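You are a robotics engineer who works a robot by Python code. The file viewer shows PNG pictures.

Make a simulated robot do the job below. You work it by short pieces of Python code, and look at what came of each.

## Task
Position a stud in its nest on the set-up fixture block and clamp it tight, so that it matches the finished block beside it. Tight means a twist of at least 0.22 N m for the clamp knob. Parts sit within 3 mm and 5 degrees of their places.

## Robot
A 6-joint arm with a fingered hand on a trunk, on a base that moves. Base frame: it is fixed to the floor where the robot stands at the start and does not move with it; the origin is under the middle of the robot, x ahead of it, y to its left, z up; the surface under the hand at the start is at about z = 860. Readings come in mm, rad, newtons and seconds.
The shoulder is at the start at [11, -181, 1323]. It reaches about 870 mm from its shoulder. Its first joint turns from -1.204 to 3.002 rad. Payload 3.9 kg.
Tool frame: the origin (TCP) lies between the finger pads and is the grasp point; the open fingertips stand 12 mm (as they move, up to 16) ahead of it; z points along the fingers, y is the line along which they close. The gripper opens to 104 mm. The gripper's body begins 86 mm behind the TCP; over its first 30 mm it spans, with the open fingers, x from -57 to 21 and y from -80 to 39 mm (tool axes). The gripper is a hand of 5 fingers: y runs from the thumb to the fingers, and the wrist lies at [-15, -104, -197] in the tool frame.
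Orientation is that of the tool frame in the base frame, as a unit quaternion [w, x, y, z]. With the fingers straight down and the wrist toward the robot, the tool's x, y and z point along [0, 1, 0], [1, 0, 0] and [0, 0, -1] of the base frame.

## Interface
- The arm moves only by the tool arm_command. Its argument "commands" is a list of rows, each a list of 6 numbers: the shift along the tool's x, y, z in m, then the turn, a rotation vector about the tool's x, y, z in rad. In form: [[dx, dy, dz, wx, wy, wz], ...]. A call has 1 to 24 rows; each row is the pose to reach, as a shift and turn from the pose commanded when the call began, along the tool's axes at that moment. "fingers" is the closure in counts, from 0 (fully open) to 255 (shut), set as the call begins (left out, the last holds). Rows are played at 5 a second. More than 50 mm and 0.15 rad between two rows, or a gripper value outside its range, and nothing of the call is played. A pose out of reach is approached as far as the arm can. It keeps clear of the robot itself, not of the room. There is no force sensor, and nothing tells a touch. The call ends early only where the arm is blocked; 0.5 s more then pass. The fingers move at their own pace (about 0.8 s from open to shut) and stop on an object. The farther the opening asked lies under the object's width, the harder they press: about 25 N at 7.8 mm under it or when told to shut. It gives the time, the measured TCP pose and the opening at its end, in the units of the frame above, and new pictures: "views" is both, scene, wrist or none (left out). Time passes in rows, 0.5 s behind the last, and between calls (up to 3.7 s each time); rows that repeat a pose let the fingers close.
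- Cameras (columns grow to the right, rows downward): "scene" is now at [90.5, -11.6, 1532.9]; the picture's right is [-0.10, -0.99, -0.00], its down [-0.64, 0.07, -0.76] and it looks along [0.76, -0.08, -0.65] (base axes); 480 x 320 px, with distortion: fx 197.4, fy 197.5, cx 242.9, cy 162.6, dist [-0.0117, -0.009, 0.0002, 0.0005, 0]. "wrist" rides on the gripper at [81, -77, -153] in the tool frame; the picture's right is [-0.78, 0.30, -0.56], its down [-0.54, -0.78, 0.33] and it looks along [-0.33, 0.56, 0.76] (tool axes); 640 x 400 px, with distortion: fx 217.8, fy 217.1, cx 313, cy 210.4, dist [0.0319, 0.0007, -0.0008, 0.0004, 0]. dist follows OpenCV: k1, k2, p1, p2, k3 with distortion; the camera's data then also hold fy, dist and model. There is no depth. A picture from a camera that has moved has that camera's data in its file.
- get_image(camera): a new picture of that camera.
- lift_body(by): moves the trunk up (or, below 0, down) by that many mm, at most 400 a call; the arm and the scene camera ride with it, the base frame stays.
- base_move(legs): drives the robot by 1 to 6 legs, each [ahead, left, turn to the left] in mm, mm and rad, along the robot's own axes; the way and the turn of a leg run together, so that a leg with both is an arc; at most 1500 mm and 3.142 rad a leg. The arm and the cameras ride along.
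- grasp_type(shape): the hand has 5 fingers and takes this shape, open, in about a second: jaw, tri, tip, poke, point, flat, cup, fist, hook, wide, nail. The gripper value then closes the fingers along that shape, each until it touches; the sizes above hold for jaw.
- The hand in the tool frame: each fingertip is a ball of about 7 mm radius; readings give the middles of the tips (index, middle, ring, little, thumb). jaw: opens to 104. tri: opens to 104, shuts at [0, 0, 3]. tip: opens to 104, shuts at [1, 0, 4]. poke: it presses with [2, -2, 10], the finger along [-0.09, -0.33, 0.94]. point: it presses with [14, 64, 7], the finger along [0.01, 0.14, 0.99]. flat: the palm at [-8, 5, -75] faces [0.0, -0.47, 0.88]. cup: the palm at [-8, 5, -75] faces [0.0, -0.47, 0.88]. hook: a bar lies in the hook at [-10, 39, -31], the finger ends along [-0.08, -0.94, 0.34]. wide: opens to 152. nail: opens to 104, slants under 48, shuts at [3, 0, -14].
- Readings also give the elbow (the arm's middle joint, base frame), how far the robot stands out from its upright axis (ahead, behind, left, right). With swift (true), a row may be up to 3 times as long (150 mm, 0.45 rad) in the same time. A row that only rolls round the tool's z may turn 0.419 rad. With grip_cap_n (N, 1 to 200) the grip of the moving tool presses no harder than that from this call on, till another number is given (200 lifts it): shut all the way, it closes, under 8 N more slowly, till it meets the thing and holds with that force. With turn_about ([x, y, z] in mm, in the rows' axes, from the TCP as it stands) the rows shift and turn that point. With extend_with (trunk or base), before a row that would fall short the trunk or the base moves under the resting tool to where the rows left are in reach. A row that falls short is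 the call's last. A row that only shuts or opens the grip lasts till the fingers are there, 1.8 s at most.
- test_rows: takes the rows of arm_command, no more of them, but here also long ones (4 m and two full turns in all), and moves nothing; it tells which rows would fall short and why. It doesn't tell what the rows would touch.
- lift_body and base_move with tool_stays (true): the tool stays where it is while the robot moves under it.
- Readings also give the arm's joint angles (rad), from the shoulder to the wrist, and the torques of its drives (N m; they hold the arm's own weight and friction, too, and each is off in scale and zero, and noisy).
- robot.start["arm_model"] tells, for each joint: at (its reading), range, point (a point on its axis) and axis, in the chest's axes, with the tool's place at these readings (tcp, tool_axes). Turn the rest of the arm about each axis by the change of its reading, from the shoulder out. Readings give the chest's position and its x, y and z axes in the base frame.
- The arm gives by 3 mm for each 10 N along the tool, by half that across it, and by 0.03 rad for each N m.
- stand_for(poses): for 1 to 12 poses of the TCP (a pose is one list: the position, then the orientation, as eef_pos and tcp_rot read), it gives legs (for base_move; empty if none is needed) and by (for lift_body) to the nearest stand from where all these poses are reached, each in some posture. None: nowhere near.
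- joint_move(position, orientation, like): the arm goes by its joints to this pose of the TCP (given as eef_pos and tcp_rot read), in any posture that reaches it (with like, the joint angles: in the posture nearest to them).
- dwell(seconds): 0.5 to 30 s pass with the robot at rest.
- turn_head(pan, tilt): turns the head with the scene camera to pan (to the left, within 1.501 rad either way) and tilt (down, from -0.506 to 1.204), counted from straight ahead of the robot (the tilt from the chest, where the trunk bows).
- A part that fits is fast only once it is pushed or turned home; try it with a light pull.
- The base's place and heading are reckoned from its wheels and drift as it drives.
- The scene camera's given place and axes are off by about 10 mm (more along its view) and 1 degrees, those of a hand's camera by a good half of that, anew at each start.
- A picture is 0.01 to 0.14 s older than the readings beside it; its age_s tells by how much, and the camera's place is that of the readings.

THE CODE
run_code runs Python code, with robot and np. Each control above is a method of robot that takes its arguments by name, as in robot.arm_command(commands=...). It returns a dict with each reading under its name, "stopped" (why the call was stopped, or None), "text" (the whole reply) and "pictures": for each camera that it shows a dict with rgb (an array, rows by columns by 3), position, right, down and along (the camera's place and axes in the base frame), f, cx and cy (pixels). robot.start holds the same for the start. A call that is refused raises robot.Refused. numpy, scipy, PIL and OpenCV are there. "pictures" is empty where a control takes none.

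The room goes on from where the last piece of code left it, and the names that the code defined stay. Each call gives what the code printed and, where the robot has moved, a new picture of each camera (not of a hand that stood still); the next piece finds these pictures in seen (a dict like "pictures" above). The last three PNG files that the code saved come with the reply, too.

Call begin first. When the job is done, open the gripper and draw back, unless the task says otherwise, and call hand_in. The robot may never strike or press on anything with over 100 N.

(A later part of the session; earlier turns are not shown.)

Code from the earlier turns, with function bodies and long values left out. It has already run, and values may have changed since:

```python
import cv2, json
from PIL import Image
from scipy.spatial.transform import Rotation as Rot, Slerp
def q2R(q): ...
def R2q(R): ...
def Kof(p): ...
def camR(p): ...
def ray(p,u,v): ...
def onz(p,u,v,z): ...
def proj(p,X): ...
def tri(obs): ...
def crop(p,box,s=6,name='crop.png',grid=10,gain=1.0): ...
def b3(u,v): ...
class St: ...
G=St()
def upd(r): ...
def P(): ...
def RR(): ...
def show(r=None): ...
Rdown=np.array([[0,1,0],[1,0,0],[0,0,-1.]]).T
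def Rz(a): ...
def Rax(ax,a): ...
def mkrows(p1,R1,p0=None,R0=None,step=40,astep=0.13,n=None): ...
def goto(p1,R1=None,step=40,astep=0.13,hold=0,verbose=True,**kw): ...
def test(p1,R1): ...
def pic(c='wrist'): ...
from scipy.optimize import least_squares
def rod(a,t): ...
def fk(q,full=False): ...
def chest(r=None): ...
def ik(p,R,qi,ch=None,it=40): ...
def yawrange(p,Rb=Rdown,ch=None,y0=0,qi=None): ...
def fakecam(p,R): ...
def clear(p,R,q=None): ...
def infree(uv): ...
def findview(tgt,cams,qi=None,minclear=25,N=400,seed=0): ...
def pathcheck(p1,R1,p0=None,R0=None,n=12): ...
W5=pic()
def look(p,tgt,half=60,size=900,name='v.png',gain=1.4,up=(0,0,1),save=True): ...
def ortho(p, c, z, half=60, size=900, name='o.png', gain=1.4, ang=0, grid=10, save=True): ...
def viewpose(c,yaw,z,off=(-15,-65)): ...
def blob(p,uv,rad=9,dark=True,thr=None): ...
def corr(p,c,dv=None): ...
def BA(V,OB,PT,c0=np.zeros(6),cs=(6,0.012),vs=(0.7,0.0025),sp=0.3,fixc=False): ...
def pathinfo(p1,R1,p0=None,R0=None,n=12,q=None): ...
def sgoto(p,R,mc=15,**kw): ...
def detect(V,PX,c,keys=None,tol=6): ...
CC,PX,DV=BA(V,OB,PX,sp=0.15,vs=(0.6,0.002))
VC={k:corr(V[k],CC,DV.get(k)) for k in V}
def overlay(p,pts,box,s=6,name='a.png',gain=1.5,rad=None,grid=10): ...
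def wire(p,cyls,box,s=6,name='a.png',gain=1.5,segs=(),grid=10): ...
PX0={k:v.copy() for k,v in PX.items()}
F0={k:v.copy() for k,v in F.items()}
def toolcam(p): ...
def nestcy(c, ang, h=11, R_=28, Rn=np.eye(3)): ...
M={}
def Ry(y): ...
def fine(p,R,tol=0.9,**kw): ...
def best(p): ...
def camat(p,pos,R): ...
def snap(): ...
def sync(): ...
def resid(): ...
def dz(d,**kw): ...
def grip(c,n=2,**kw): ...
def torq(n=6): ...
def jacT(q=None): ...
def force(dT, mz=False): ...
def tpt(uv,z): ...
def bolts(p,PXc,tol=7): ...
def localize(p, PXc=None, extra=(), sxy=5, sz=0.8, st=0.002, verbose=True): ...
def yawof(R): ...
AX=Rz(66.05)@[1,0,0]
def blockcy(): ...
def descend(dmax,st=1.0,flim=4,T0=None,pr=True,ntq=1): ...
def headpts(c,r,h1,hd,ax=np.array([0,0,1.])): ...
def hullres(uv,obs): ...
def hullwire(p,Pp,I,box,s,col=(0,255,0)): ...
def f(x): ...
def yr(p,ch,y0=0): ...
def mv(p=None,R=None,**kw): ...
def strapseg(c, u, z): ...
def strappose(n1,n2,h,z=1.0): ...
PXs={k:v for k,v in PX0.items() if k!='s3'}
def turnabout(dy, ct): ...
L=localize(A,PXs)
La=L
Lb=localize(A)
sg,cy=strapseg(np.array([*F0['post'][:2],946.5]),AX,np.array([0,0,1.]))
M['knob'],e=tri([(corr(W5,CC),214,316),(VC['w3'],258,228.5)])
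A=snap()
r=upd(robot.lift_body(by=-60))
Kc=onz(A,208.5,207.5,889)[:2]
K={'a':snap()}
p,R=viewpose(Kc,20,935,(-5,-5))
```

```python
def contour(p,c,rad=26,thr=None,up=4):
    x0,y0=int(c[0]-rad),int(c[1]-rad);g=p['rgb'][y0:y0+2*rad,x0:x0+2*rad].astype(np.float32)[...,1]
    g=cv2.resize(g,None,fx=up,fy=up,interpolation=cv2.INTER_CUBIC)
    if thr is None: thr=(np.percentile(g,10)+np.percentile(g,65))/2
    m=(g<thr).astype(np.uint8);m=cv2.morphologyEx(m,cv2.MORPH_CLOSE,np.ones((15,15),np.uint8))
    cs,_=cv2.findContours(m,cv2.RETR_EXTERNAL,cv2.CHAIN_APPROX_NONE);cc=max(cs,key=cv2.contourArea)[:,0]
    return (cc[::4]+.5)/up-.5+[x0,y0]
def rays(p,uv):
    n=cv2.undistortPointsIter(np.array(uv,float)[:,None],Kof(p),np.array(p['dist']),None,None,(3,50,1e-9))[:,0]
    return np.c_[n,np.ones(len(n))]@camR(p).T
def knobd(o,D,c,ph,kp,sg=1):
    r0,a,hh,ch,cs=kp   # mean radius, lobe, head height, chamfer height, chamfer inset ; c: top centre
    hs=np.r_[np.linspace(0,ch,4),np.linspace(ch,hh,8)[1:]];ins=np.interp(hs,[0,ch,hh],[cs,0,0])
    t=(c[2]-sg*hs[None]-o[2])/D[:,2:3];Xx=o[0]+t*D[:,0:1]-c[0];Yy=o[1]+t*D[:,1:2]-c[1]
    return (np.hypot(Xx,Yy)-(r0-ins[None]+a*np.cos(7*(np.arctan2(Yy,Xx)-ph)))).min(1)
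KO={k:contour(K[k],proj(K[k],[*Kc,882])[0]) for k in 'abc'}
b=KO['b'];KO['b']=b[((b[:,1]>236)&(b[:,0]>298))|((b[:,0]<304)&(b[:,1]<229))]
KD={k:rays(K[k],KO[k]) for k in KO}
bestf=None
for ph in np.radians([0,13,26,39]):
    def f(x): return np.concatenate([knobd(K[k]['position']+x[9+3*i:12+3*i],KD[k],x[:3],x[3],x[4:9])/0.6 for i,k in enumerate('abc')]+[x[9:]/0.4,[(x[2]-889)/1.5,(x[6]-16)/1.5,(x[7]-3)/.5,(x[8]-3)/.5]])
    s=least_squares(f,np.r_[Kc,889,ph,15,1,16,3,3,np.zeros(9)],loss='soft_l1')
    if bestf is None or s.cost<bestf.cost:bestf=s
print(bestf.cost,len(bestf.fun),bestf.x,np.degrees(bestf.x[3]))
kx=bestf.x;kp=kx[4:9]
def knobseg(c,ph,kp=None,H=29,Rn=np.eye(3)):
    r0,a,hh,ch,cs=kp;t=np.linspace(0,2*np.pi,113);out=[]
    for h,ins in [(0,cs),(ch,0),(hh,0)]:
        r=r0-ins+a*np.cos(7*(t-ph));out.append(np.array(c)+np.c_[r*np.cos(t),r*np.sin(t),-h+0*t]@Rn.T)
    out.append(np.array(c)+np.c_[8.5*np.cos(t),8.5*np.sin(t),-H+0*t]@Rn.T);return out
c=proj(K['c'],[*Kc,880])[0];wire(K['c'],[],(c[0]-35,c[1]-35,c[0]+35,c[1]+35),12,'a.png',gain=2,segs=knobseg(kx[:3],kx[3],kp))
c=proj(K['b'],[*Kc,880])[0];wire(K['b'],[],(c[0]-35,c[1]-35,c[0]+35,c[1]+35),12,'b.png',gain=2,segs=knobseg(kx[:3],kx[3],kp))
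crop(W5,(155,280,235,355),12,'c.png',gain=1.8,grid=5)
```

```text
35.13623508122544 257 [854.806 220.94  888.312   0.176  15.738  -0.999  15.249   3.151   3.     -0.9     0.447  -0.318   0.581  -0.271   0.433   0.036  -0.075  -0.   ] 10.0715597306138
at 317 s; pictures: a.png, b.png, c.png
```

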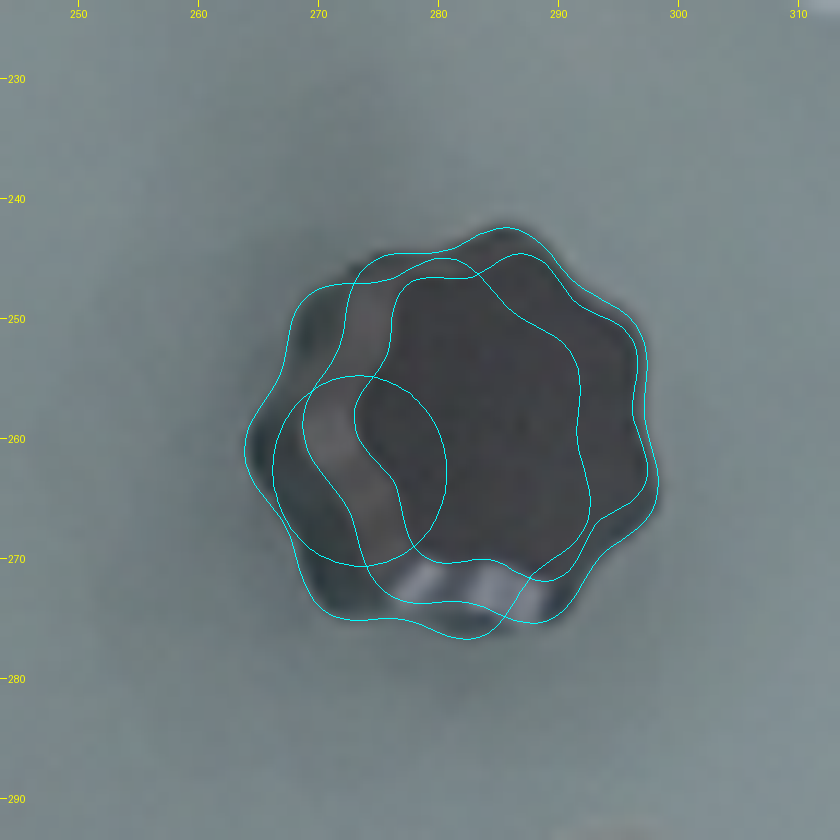

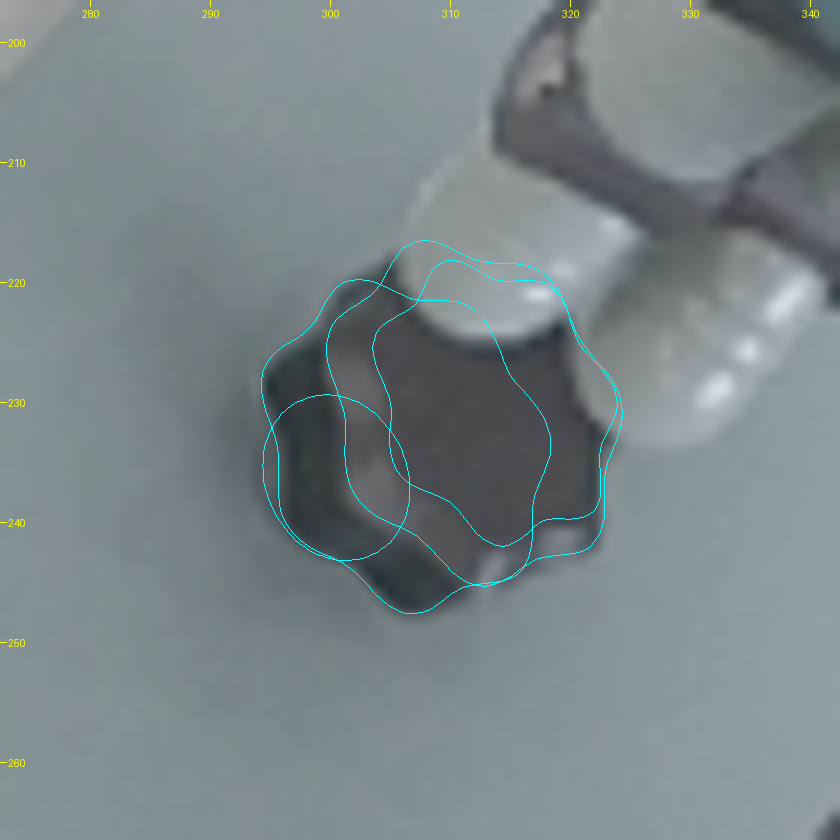

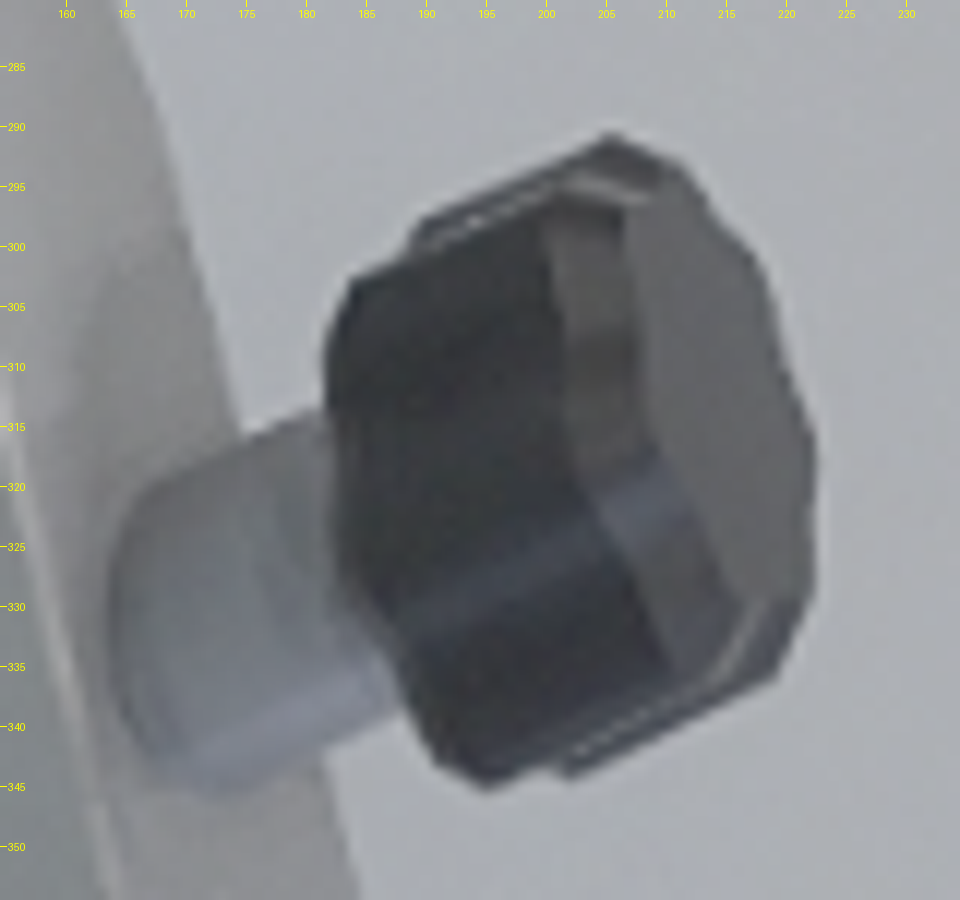

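```python
Kc=kx[:2].copy();Rk=Ry(-15.7)
mv([*Kc,935],Rk,step=25,fingers=130)
mv([*Kc,906],step=12)
A=snap()
def fitknob(p,c,ph,mask=None,kp=kp,thr=None,rad=26):
    uv=contour(p,proj(p,np.array(c)-[0,0,6])[0],rad=rad,thr=thr)
    if mask is not None: uv=uv[mask(uv)]
    D=rays(p,uv)
    s=min((least_squares(lambda x:knobd(p['position'],D,[x[0],x[1],c[2]],x[2],kp)/0.3,[c[0],c[1],ph+d],loss='cauchy') for d in (0,0.3,-0.3)),key=lambda s:s.cost)
    return np.array([s.x[0],s.x[1],c[2]]),s.x[2],np.mean(np.abs(s.fun)<1.5)
c,ph,q=fitknob(A,kx[:3],kx[3]);print(c,np.degrees(ph),q,A['T'],'tool',A['TR'].T@(c-A['T']))
wire(A,[],(265,215,345,300),10,'a.png',gain=2,segs=knobseg(c,ph,kp))
```

```text
t 318.4 cmd [854.806 220.94  935.   ] res [ 1.6  0.2 -1.9] [0. 3. 0.] gap 51.5 T [12.2, 3.32, 0.06, 5.49, -0.83, 0.54, 0.14]
t 319.6 cmd [854.806 220.94  906.   ] res [ 0.6 -0.1 -1.3] [0. 3. 3.] gap 51.5 T [12.19, 2.96, 0.02, 5.21, -0.77, 0.51, 0.1]
[855.203 220.653 888.312] 10.648141564181893 0.7083333333333334 [855.791 221.508 904.168] tool [-0.979 -0.302 15.857]
at 320 s; pictures: scene, wrist, a.png
```

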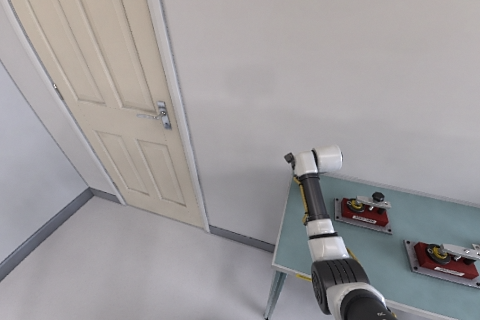

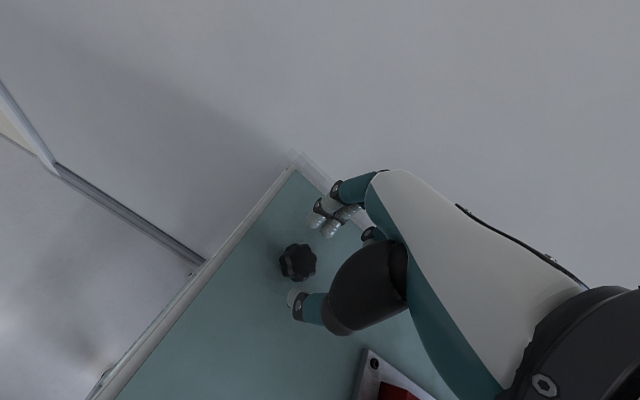

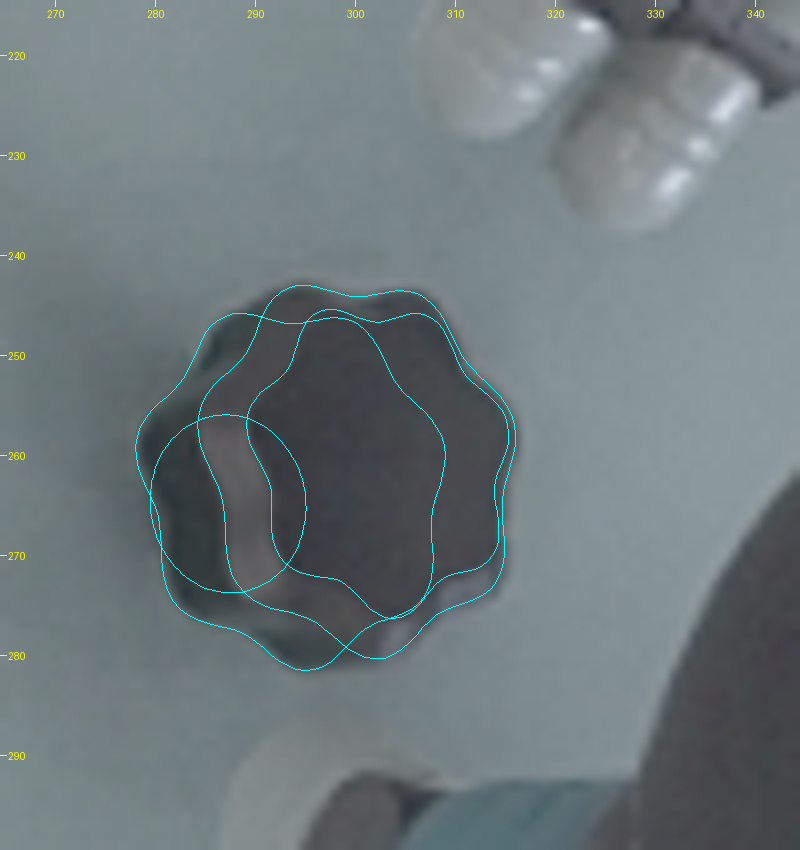

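```python
mv(G.cp+G.cR@[-0.7,0.6,0]+[0,0,-22],Ry(-15.2),step=8,fingers=150)
K0=snap()
grip(255,n=9,grip_cap_n=5)
grip(255,n=3,grip_cap_n=14)
K1=snap()
dz(15,step=6);dz(35,step=12)
K2=snap();print(G.last['fingertips'])
for p,nm in [(K0,'a.png'),(K1,'b.png'),(K2,'c.png')]:
    wire(p,[],(275,215,350,295),10,nm,gain=2,segs=knobseg(c+(p['T']-K0['T'])*(p is K2),ph,kp),grid=5)
print(K0['T'],K1['T'])
```

```text
t 320.7 cmd [855.194 220.104 884.   ] res [ 1.3 -0.7 -0.9] [-1.  4.  4.] gap 42.4 T [11.48, 3.52, 0.25, 5.9, -0.79, 0.57, 0.14]
grip 29.4 [8.5, 19.9, 2.6] [-8.9, 20.5, 3.7] [0.1, -23.6, 2.4] res [ 1.3 -0.8 -0.7] [0. 3. 4.] T [11.83, 3.29, -0.1, 5.42, -0.66, 0.52, 0.17]
grip 25.7 [8.8, 19.5, 4.4] [-9.6, 18.2, 4.4] [0.3, -21.6, 2.9] res [ 1.4 -0.7 -0.5] [0. 3. 4.] T [11.11, 3.8, 0.18, 5.67, -0.77, 0.53, 0.1]
t 325.2 cmd [855.194 220.104 899.   ] res [ 0.5  1.6 -0.8] [0. 3. 4.] gap 25.6 T [12.12, 3.74, 0.39, 5.46, -0.75, 0.45, 0.12]
t 326.3 cmd [855.194 220.104 934.   ] res [ 1.1  0.9 -2.1] [0. 3. 4.] gap 25.7 T [12.26, 4.14, 0.09, 5.11, -0.69, 0.57, 0.11]
[[8.8, 19.5, 4.4], [-9.6, 18.2, 4.4], [-25.5, -3.7, -65.2], [-37.6, -5.0, -71.0], [0.3, -21.6, 2.9]]
[856.152 219.931 883.079] [856.293 219.971 883.434]
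at 326 s; pictures: scene, wrist, a.png, b.png, c.png
```

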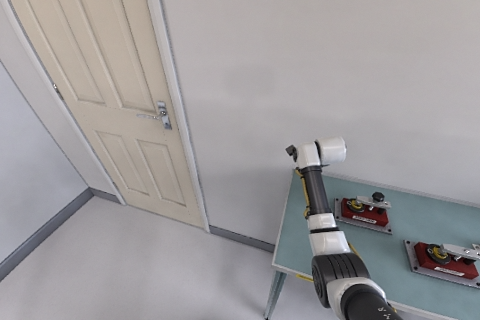

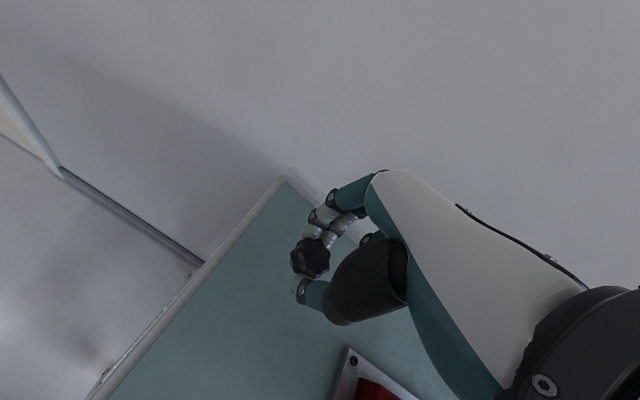

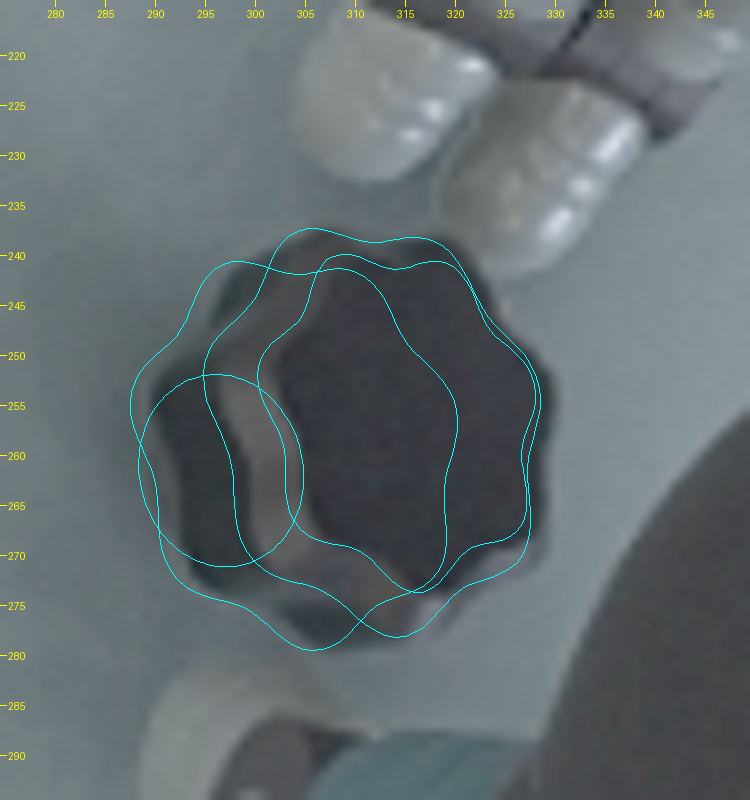

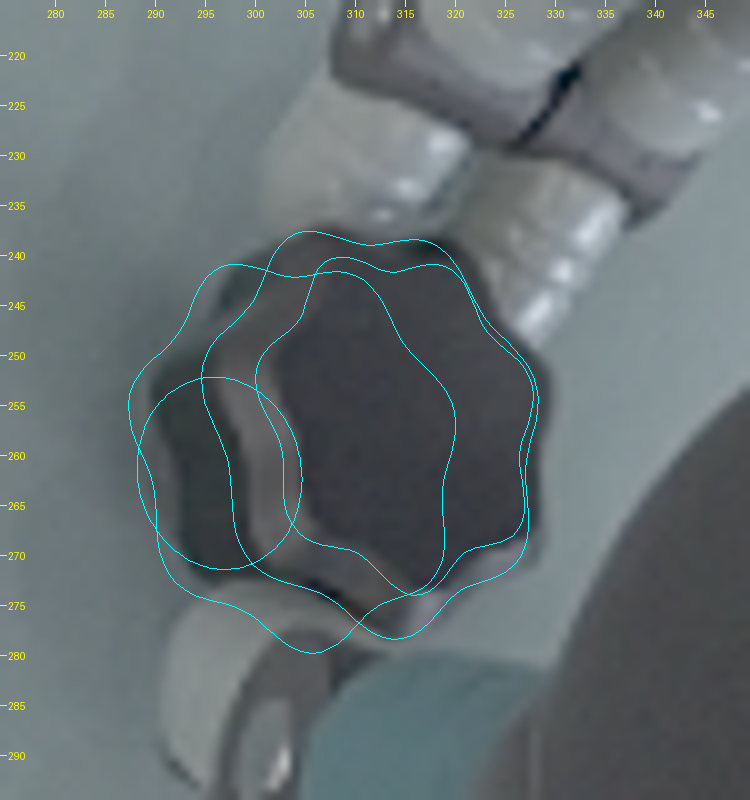

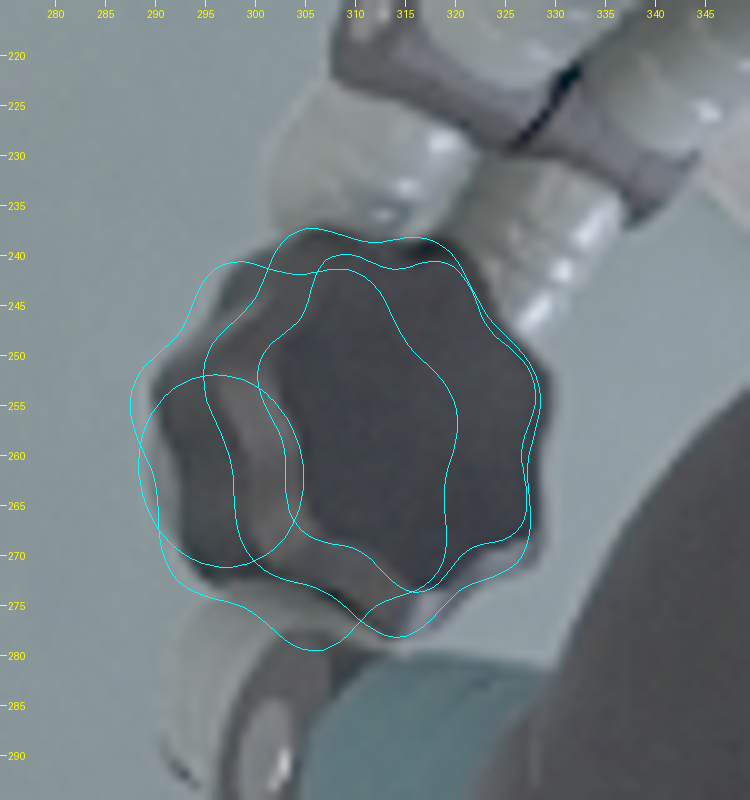

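```python
def vcam(p):
    # picture's camera in a tool-fixed frame with z up (x = tool y, y = tool x)
    return camat(p,np.zeros(3),Rdown)
for nm,p in [('K0',K0),('K2',K2)]:
    for zt in (4,5,6,7,8):
        c_,ph_,q=fitknob(vcam(p),[-1,-0.5,zt],np.radians(25.7),mask=(None if nm=='K0' else lambda uv:~((uv[:,1]>270)&(uv[:,0]<316))))
        print(nm,zt,'tool x,y',c_[1].round(2),c_[0].round(2),np.degrees(ph_).round(1),round(q,2))
print(tri([(K['a'],267.3,227.5),(K['c'],285.3,258.2)]))
```

```text
K0 4 tool x,y -1.59 0.16 25.6 0.67
K0 5 tool x,y -1.03 -0.31 25.8 0.64
K0 6 tool x,y -0.42 -0.82 25.6 0.55
K0 7 tool x,y 0.29 -1.36 24.6 0.44
K0 8 tool x,y 1.12 -1.84 22.4 0.42
K2 4 tool x,y -1.55 0.54 22.3 0.32
K2 5 tool x,y -1.09 0.15 22.9 0.26
K2 6 tool x,y -0.72 -0.17 22.6 0.19
K2 7 tool x,y -0.32 -0.57 22.7 0.2
K2 8 tool x,y -0.04 -1.13 22.8 0.2
(array([857.207, 219.838, 882.918]), [[-0.3, 0.2], [0.3, -0.0]])
at 326 s; pictures: none, as the robot has not moved
```

```python
kt=np.array([-0.7,-0.5,-5.7])
mv([835,215,1070],step=25)
mv([750,160,1075],Ry(0),step=25,astep=0.08)
r=upd(robot.lift_body(by=62));print(r['eef_pos'],r['stopped'],r['finger_gap'])
r=upd(robot.base_move(legs=[[-228,-245,0]]));print(r['text']);sync()
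A=snap()
for n,b in bolts(A,PX0,tol=12).items(): print(n,onz(A,*b,PX0[n][2])-PX0[n])
```

```text
t 327.9 cmd [ 835.  215. 1070.] res [ 1.5 -0.5 -0.8] [0. 3. 4.] gap 25.6 T [12.25, 4.21, 0.35, 4.29, -0.54, 0.58, 0.1]
t 329.8 cmd [ 750.  160. 1075.] res [ 0.1  1.7 -2.4] [ 0. -0. -3.] gap 25.9 T [9.35, 9.18, -0.29, 3.91, -0.51, 0.6, 0.16]
[750.6, 159.5, 1134.4] None 25.9
clock: 334.6
eef_pos: [526.7, -82.1, 1134.3]
tcp_rot: [0.0, 0.708, 0.706, 0.0]
finger_gap: 25.9
shape: tri
fingertips: [[8.8, 19.5, 4.4], [-7.7, 17.8, 3.6], [-25.5, -3.7, -65.2], [-37.6, -5.0, -71.0], [0.3, -21.6, 2.9]]
joint angles: [0.571, 0.609, 0.0, 1.934, 0.613, -1.792, 0.216]
joint torques: [9.94, 8.32, 0.49, 4.28, -0.64, 0.5, 0.08]
elbow: [200.9, -81.3, 1115.6]
trunk travel left (down, up): [-429.0, 28.0]
robot x, y, heading: [15.3, 285.0, 0.014]
stands out: [567.0, 292.0, 284.0, 446.0]
chest position: [-15.2, 282.9, 1325.3]
chest axes: [[0.9999, 0.0124, -0.0036], [-0.0124, 0.9999, 0.0036], [0.0036, -0.0036, 1.0]]
head pan, tilt: [-0.101, 0.696]
f1 [-1.48  -1.803  0.   ]
f3 [-1.915 -2.201  0.   ]
f4 [-1.745 -2.257  0.   ]
s1 [-2.07  -2.355  0.   ]
s2 [-1.665 -2.176  0.   ]
s4 [-1.579 -1.962  0.   ]
at 335 s; pictures: scene, wrist
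```

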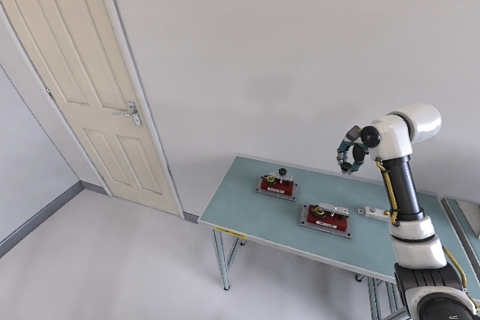

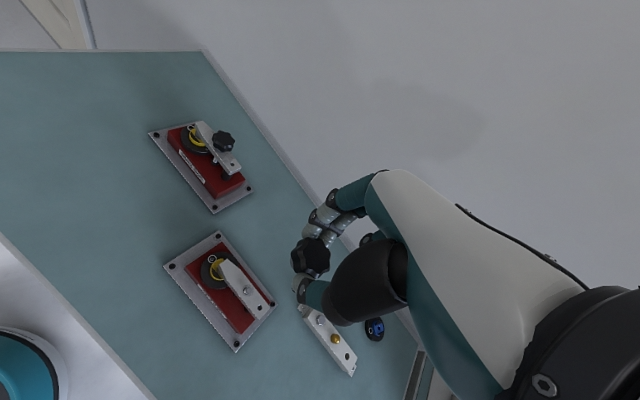

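```python
G.off=np.array([-1.8,-2.1,0])
PO=F0['post'].copy()
def kpose(psi,z,c=None,k=None):
    c=PO+G.off if c is None else c;k=kt if k is None else k
    R=Ry(psi);p=np.array([c[0],c[1],z])-R@(k*[1,1,0]);return p,R
def arcrows(psi0,psi1,z0,z1,n,c=None,k=None):
    rows=[]
    for i in range(1,n+1):
        t=i/n;p,R=kpose(psi0+(psi1-psi0)*t,z0+(z1-z0)*t,c,k)
        rows.append(list(map(float,np.r_[G.cR.T@(p-G.cp)/1000,Rot.from_matrix(G.cR.T@R).as_rotvec()])))
    return rows
mv(*kpose(0,1050),step=25)
mv(*kpose(60,1010),step=25,astep=0.12)
A=snap();L=localize(A,PXs);G.off=(A['T']-L['T'])*[1,1,0]
mv(*kpose(60,984),step=10)
A=snap();L=localize(A,PXs);print('err',PO-(L['T']+L['TR']@kt))
print(robot.test_rows(commands=arcrows(60,-100,976,974,16))['text'])
print(robot.test_rows(commands=arcrows(60,100,976,974,8))['text'])
wire(L,[(PO,4),([PO[0],PO[1],946.5],4.5)],(265,215,350,305),10,'a.png',gain=1.8,segs=[L['T']+(s@Rdown)@L['TR'].T for s in knobseg([kt[1],kt[0],-kt[2]],np.radians(25.7),kp)],grid=5)
```

```text
t 335.8 cmd [ 516.113  -95.817 1050.   ] res [-0.5  0.  -1.1] [-0. -0. -3.] gap 25.9 T [8.35, 10.46, 0.46, 4.61, -0.64, 0.57, 0.19]
t 338.8 cmd [ 515.256  -95.734 1010.   ] res [-0.5 -1.2 -1.4] [-1. -2.  4.] gap 24.7 T [10.1, 12.02, 0.29, 4.26, -0.03, 0.4, 0.16]
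loc ['f1', 'f3', 's1', 's2', 's4'] T [ 517.186  -94.479 1009.986] yaw 60.01 dx [ 0.236 -0.223  0.799] [ 0.604 -0.92  -2.209] rms 0.32
t 340.8 cmd [515.02  -95.511 984.   ] res [-1.  -1.2  2. ] [-0. -0.  2.] gap 25.3 T [10.05, 10.65, -0.08, 4.29, -0.07, 0.24, 0.12]
loc ['f1', 'f3', 's2', 's4'] T [517.109 -94.061 986.231] yaw 59.96 dx [0.485 0.397 0.015] [ 0.111 -0.708 -2.285] rms 0.1
err [ -0.046   0.424 -36.565]
every row is in reach
fingertips at the last pose, as now bent (base frame): [[521.0, -117.0, 971.0], [504.0, -114.0, 971.0], [491.0, -88.0, 1040.0], [481.0, -86.0, 1046.0], [520.0, -74.0, 972.0]]
would fall short: row 8 (row 8: joint 5 at its end (1 is at the shoulder); short by 2.0 mm and 0.087 rad; another posture of the arm reaches the last pose; with extend_with the robot looks for a place from which the rows are in reach)
fingertips at the last pose, as now bent (base frame): [[504.0, -79.0, 971.0], [520.0, -76.0, 971.0], [541.0, -95.0, 1040.0], [552.0, -94.0, 1046.0], [519.0, -119.0, 972.0]]
at 341 s; pictures: scene, wrist, a.png
```

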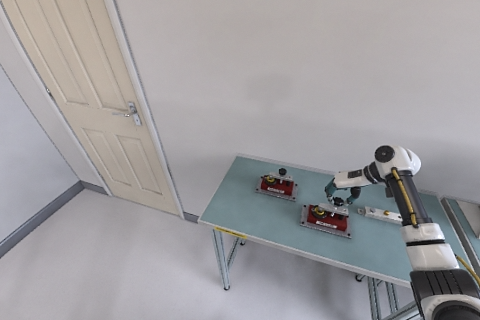

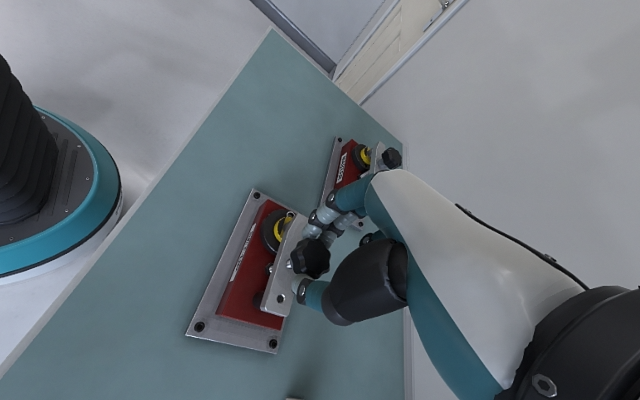

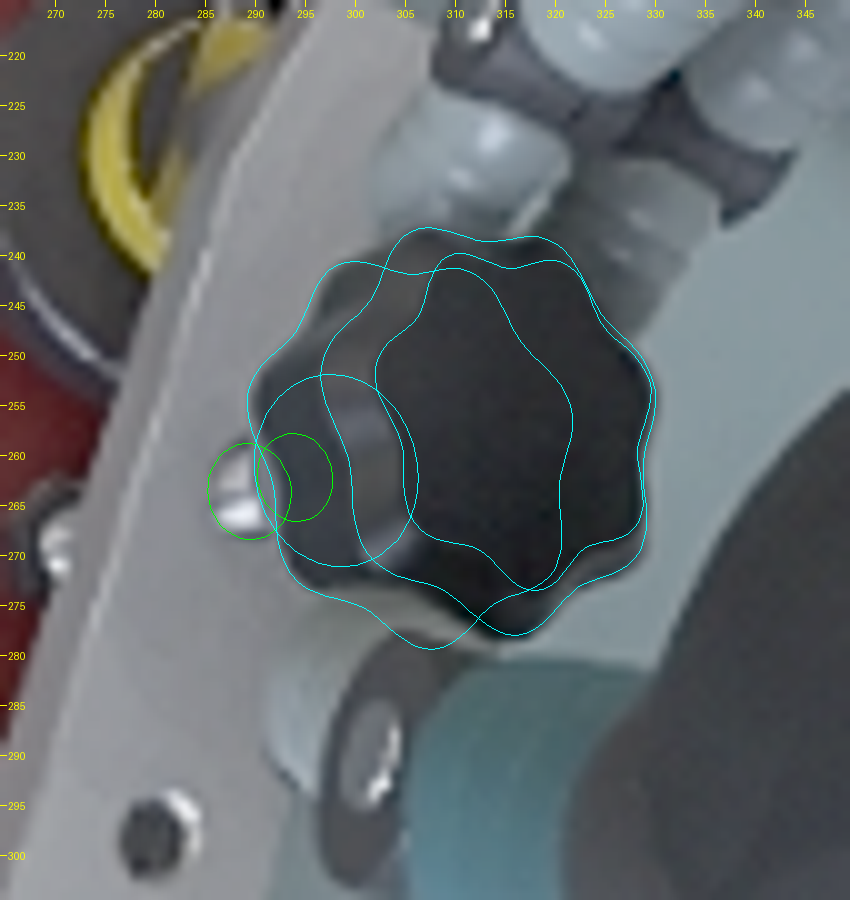

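```python
G.off=G.off+np.array([-0.05,0.4,0])
mv(*kpose(60,982),hold=2)
A=snap();L=localize(A,PXs);print('err',PO-(L['T']+L['TR']@kt))
T0=torq(4)
descend(12,0.8,3.0,T0,ntq=2)
A=snap();L=localize(A,PXs);print('err',PO-(L['T']+L['TR']@kt))
wire(L,[(PO,4),([PO[0],PO[1],946.5],4.5)],(265,215,350,305),10,'a.png',gain=1.8,segs=[L['T']+(s@Rdown)@L['TR'].T for s in knobseg([kt[1],kt[0],-kt[2]],np.radians(25.7),kp)],grid=5)
```

```text
t 341.4 cmd [514.97  -95.111 982.   ] res [-0.1 -2.4  2.1] [-1. -2.  4.] gap 25.3 T [9.82, 11.32, 0.23, 4.71, -0.03, 0.36, 0.15]
loc ['f1', 'f3', 'f4', 's2', 's4'] T [517.311 -94.118 983.806] yaw 59.93 dx [-0.377  0.981 -0.009] [-0.194 -0.3   -4.175] rms 2.15
err [ -0.24    0.482 -34.141]
981.2 [ 0.8 -0.6  1.3] [ 0.1  0.  -0.1] 26.2
980.4 [-0.2 -0.4  1.1] [-0.1  0.1 -0.2] 26.9
979.6 [ 0.8 -0.3  0.7] [-0.2 -0.1  0.5] 26.9
978.8 [1.1 0.1 0.1] [-0.3 -0.   0.3] 26.5
978.0 [1.3 0.1 0.9] [-0.1 -0.  -0. ] 25.5
977.2 [ 1.6 -1.1 -0. ] [-0.5 -0.4  0.4] 25.9
976.4 [ 1.6 -1.1  0.8] [ 0.  -0.3 -0.5] 25.9
975.6 [1.5 0.4 1.8] [-0.6 -0.1  0.4] 25.9
974.8 [ 0.8 -0.6  0.8] [-0.7 -2.3  0.4] 26.0
974.0 [ 0.8 -0.7  1.4] [-0.9 -1.5  1.8] 26.3
973.2 [ 0.6 -0.6  2.1] [ 1.2 -2.4  2. ] 26.3
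loc ['f1', 'f3', 's2', 's4'] T [517.447 -93.088 975.886] yaw 59.96 dx [-1.025  0.841  0.828] [ 1.122 -0.728 -1.596] rms 0.09
err [ -0.377  -0.553 -26.221]
at 354 s; pictures: scene, wrist, a.png
```

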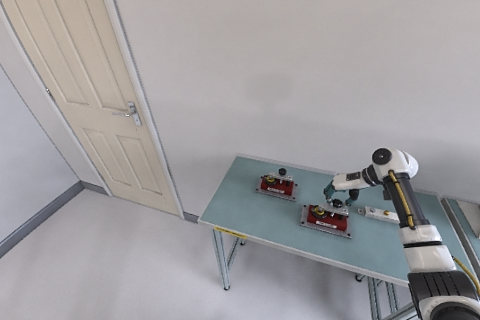

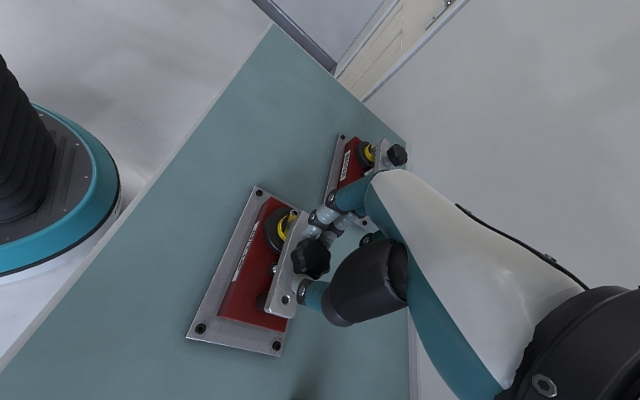

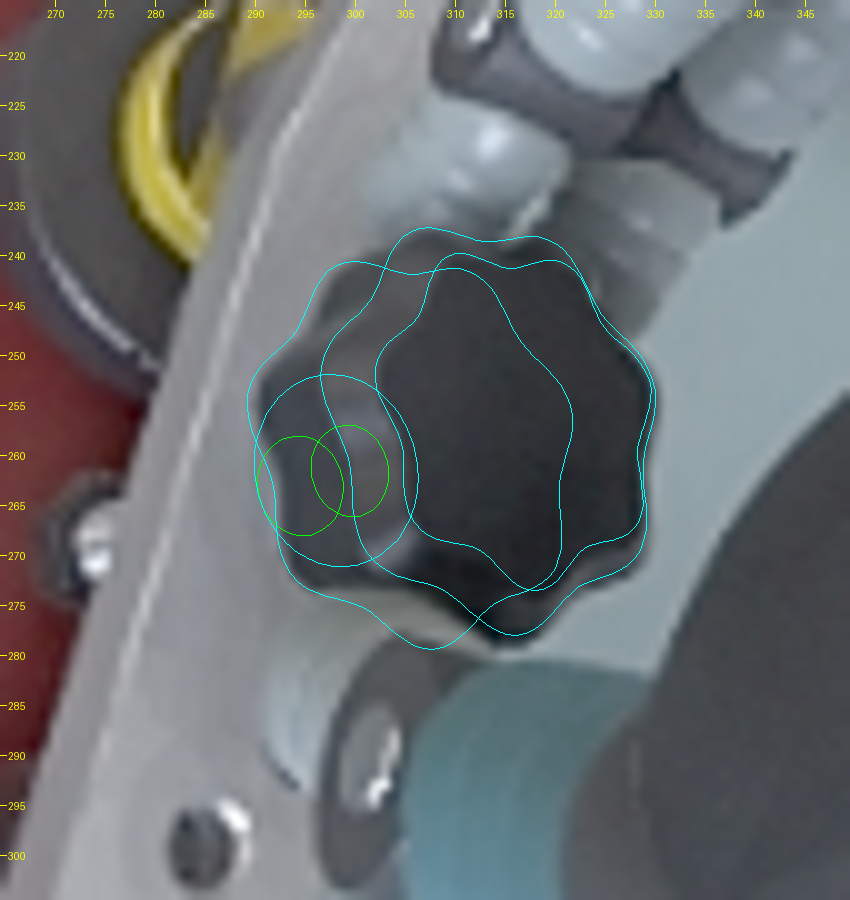

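```python
G.off=G.off+np.array([-0.2,-0.5,0])
def arc(psi0,psi1,z0,z1,dpsi=7,hold=1,c=None,k=None,**kw):
    n=max(1,int(np.ceil(abs(psi1-psi0)/dpsi)));rows=arcrows(psi0,psi1,z0,z1,n,c,k);rows=rows+[rows[-1]]*hold
    r=upd(robot.arm_command(commands=rows,**kw));e=np.array(rows[-1])
    G.cp=G.cp+G.cR@e[:3]*1000;G.cR=G.cR@Rot.from_rotvec(e[3:]).as_matrix()
    if r['stopped'] or 'out of reach' in r['text']:
        print(r['text']);sync();raise RuntimeError('stopped/short')
    return r
def loc2(p,verbose=False):
    # localise, dropping a false bolt if there is one
    T,TR=p['T']-G.off,p['TR'];pc=camat(p,T,TR);bs=bolts(pc,PXs,tol=5)
    d={n:bs[n]-proj(pc,PXs[n])[0] for n in bs};m=np.median(list(d.values()),0)
    keep={n:PXs[n] for n in bs if np.linalg.norm(d[n]-m)<1.3}
    return localize(p,keep or PXs,verbose=verbose)
def status(tag=''):
    A=snap();L=loc2(A);k=L['T']+L['TR']@kt
    print(tag,'t',G.last['clock'],'cmdz',G.cp[2].round(1),'yaw',round(yawof(G.cR),1),round(yawof(L['TR']),1),'Tz',L['T'][2].round(1),'axis err',(k-PO)[:2].round(1),'gap',G.last['finger_gap'],'T',G.last['joint torques']);return A,L
mv(*kpose(60,973),verbose=False);ims=[]
for a,b,z in [(60,20,972.8),(20,-20,972.6),(-20,-60,972.4),(-60,-90,972.3)]:
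    arc(a,b,G.cp[2],z,dpsi=6);A,L=status();ims.append(np.array(crop(A,(275,220,345,295),6,'b.png',gain=2,grid=10)))
Image.fromarray(np.hstack(ims)).save('a.png')
```

```text
t 356.5 cmdz 972.8 yaw 20.0 20.0 Tz 975.6 axis err [0.1 0.2] gap 26.3 T [7.24, 10.75, -0.04, 3.79, -0.44, 0.14, 0.16]
 t 358.3 cmdz 972.6 yaw -20.0 -19.8 Tz 975.6 axis err [-1.2 -0.3] gap 27.1 T [6.97, 6.67, 0.46, 4.83, -0.22, 0.15, 0.24]
 t 360.1 cmdz 972.4 yaw -60.0 -59.9 Tz 975.2 axis err [-0.5  0.1] gap 25.9 T [8.32, 3.74, 0.55, 4.0, -0.62, -0.07, 0.12]
 t 361.5 cmdz 972.3 yaw -90.0 -89.7 Tz 975.1 axis err [-0.3  0.3] gap 25.9 T [9.61, 2.64, 0.05, 4.04, -0.56, -0.04, 0.13]
at 361 s; pictures: scene, wrist, b.png, a.png
```

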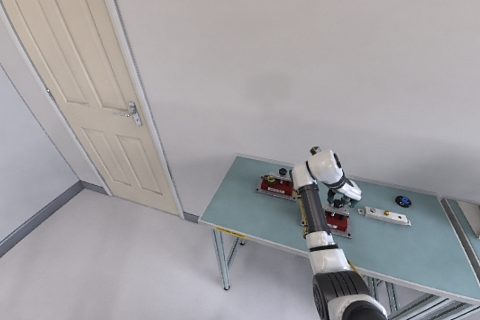

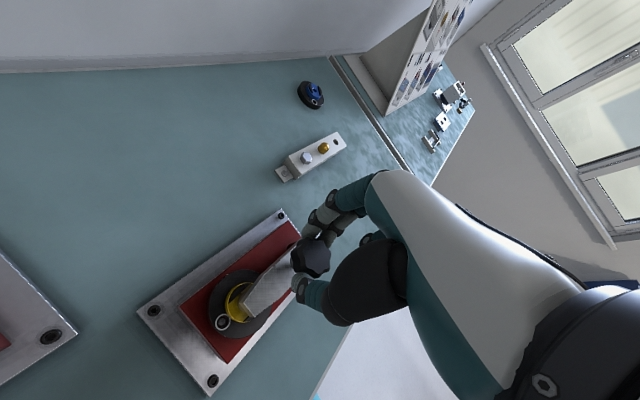

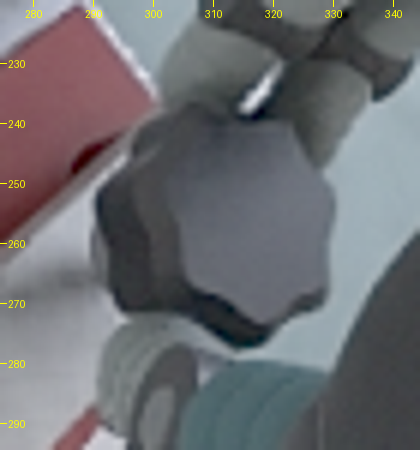

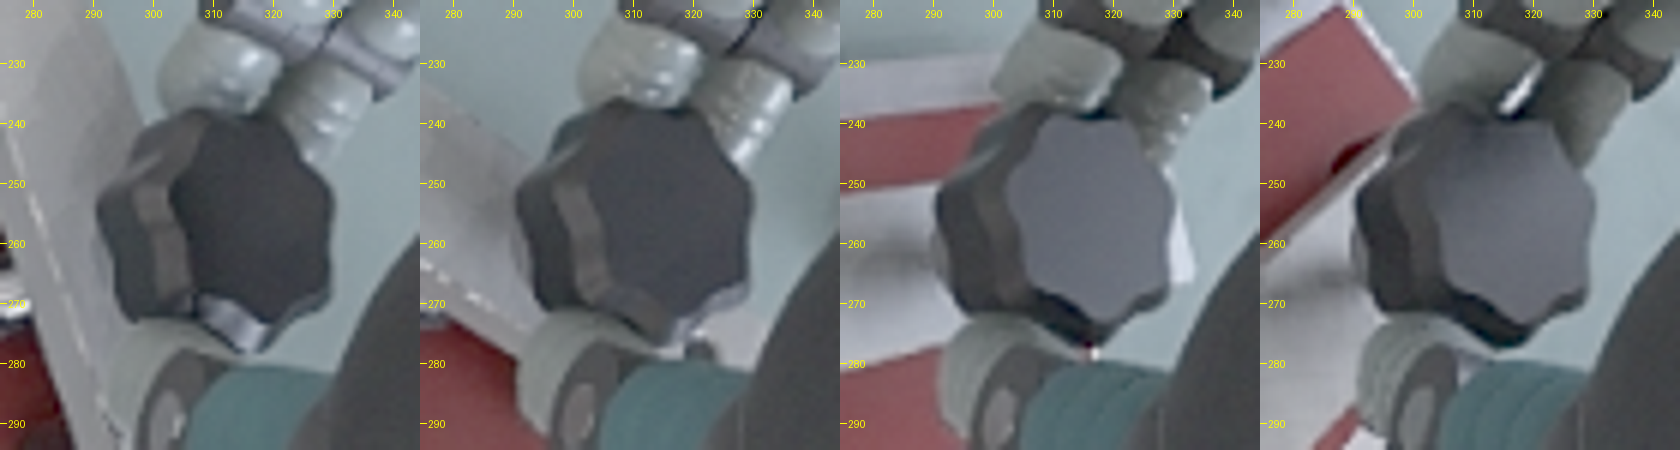

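```python
Ta=torq(4)
for z in [974,975.5,977,978.5]:
    mv(*kpose(-90,z),verbose=False);T=torq(3);A,L=status();print('   F',force(T-Ta).round(1))
    if force(T-Ta)[2]<-7:break
crop(A,(275,220,345,295),8,'a.png',gain=2,grid=10)
mv(*kpose(-90,974),verbose=False);T=torq(3);A,L=status();print('   F',force(T-Ta).round(1))
```

```text
t 364.1 cmdz 974.0 yaw -90.0 -89.9 Tz 975.7 axis err [-0.5  0.3] gap 24.5 T [10.06, 4.11, 0.29, 4.87, -0.94, -0.02, 0.12]
   F [ 0.3  0.9 -2. ]
 t 365.5 cmdz 975.5 yaw -90.0 -90.0 Tz 975.8 axis err [-0.5  0.2] gap 24.5 T [10.75, 3.92, 0.47, 4.99, -1.0, 0.1, 0.14]
   F [-0.1  0.9 -2.5]
 t 367.3 cmdz 977.0 yaw -90.0 -89.9 Tz 976.1 axis err [0.  0.2] gap 25.1 T [12.4, 4.95, 0.08, 5.89, -1.61, 0.22, 0.11]
   F [ 0.3  1.8 -5.8]
 t 368.7 cmdz 978.5 yaw -90.0 -89.9 Tz 976.2 axis err [0.1 0.3] gap 25.1 T [14.3, 5.44, 0.07, 6.91, -1.98, 0.5, 0.2]
   F [-0.4  1.9 -8.5]
 t 370.7 cmdz 974.0 yaw -90.0 -89.9 Tz 974.7 axis err [-0.5  0.4] gap 26.5 T [9.27, 2.9, 0.15, 4.54, -0.76, -0.35, -0.05]
   F [ 1.7 -0.3 -1.5]
at 371 s; pictures: scene, wrist, a.png
```

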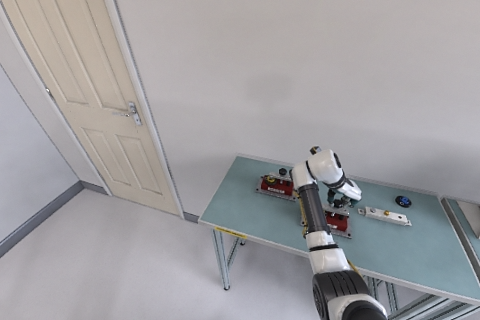

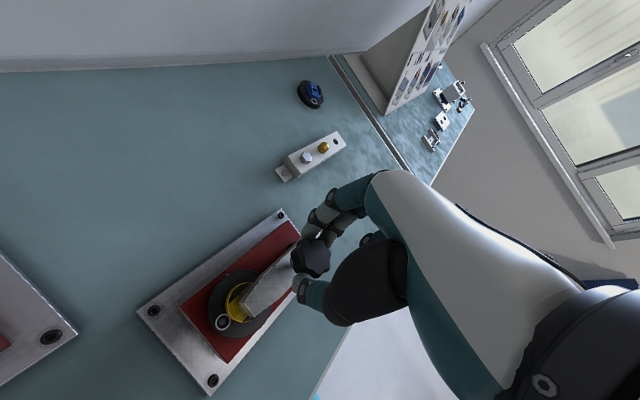

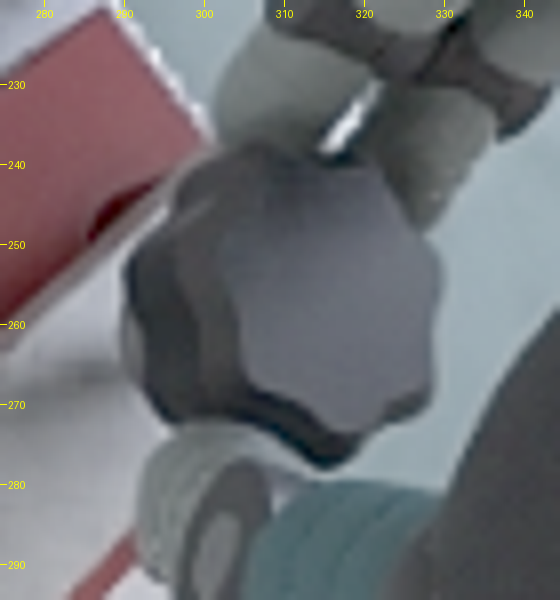

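```python
def knobstate(L,ph0=None,z0=None):
    # height and lobe phase of the knob on the post's axis, from the open-hand picture
    z0=z0 or L['T'][2]+5.7
    uv=contour(L,proj(L,[PO[0],PO[1],z0-6])[0],rad=27,thr=None);D=rays(L,uv)
    y=np.radians(yawof(L['TR']))
    f=lambda x:np.r_[knobd(L['position'],D,[PO[0]+x[2],PO[1]+x[3],x[0]],x[1],kp)/0.3,x[2:]/0.08]
    s=min((least_squares(f,[z0,y+np.radians(25.7)+d,0,0],loss='cauchy') for d in (0,0.3,-0.3)),key=lambda s:s.cost)
    rel=(np.degrees(s.x[1]-y)-25.7+25.7)%(360/7)-25.7
    return s.x[0],rel,np.mean(np.abs(s.fun)<1.5),s.x
grip(150,n=4)
A,L=status('open');print(knobstate(L))
arc(-90,64.3,G.cp[2],G.cp[2],dpsi=7.5)
A,L=status('back');ks=knobstate(L);print(ks)
wire(L,[],(270,215,350,300),10,'a.png',gain=1.8,segs=knobseg([PO[0]+ks[3][2],PO[1]+ks[3][3],ks[0]],ks[3][1],kp),grid=5)
```

```text
grip 43.0 [9.0, 28.5, 4.1] [-8.6, 29.0, 3.3] [0.2, -30.3, 3.4] res [-0.4  1.6  1.1] [-4.  2. -0.] T [10.81, 4.47, -0.51, 5.06, -1.04, 0.18, 0.09]
open t 372.4 cmdz 974.0 yaw -90.0 -89.9 Tz 974.6 axis err [-1.   0.7] gap 43.0 T [10.81, 4.47, -0.51, 5.06, -1.04, 0.18, 0.09]
(np.float64(980.8499034329272), np.float64(-0.6495888166791346), np.float64(0.19014084507042253), array([980.85 ,  -1.132,  -0.008,   0.316]))
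back t 377.6 cmdz 974.0 yaw 64.3 64.1 Tz 974.4 axis err [0.2 0.4] gap 43.0 T [10.27, 11.36, 0.43, 4.7, 0.05, 0.34, 0.04]
(np.float64(978.6774181880501), np.float64(-0.2820478803936233), np.float64(0.6845637583892618), array([978.677,   1.562,   2.775,   0.61 ]))
at 378 s; pictures: scene, wrist, a.png
```

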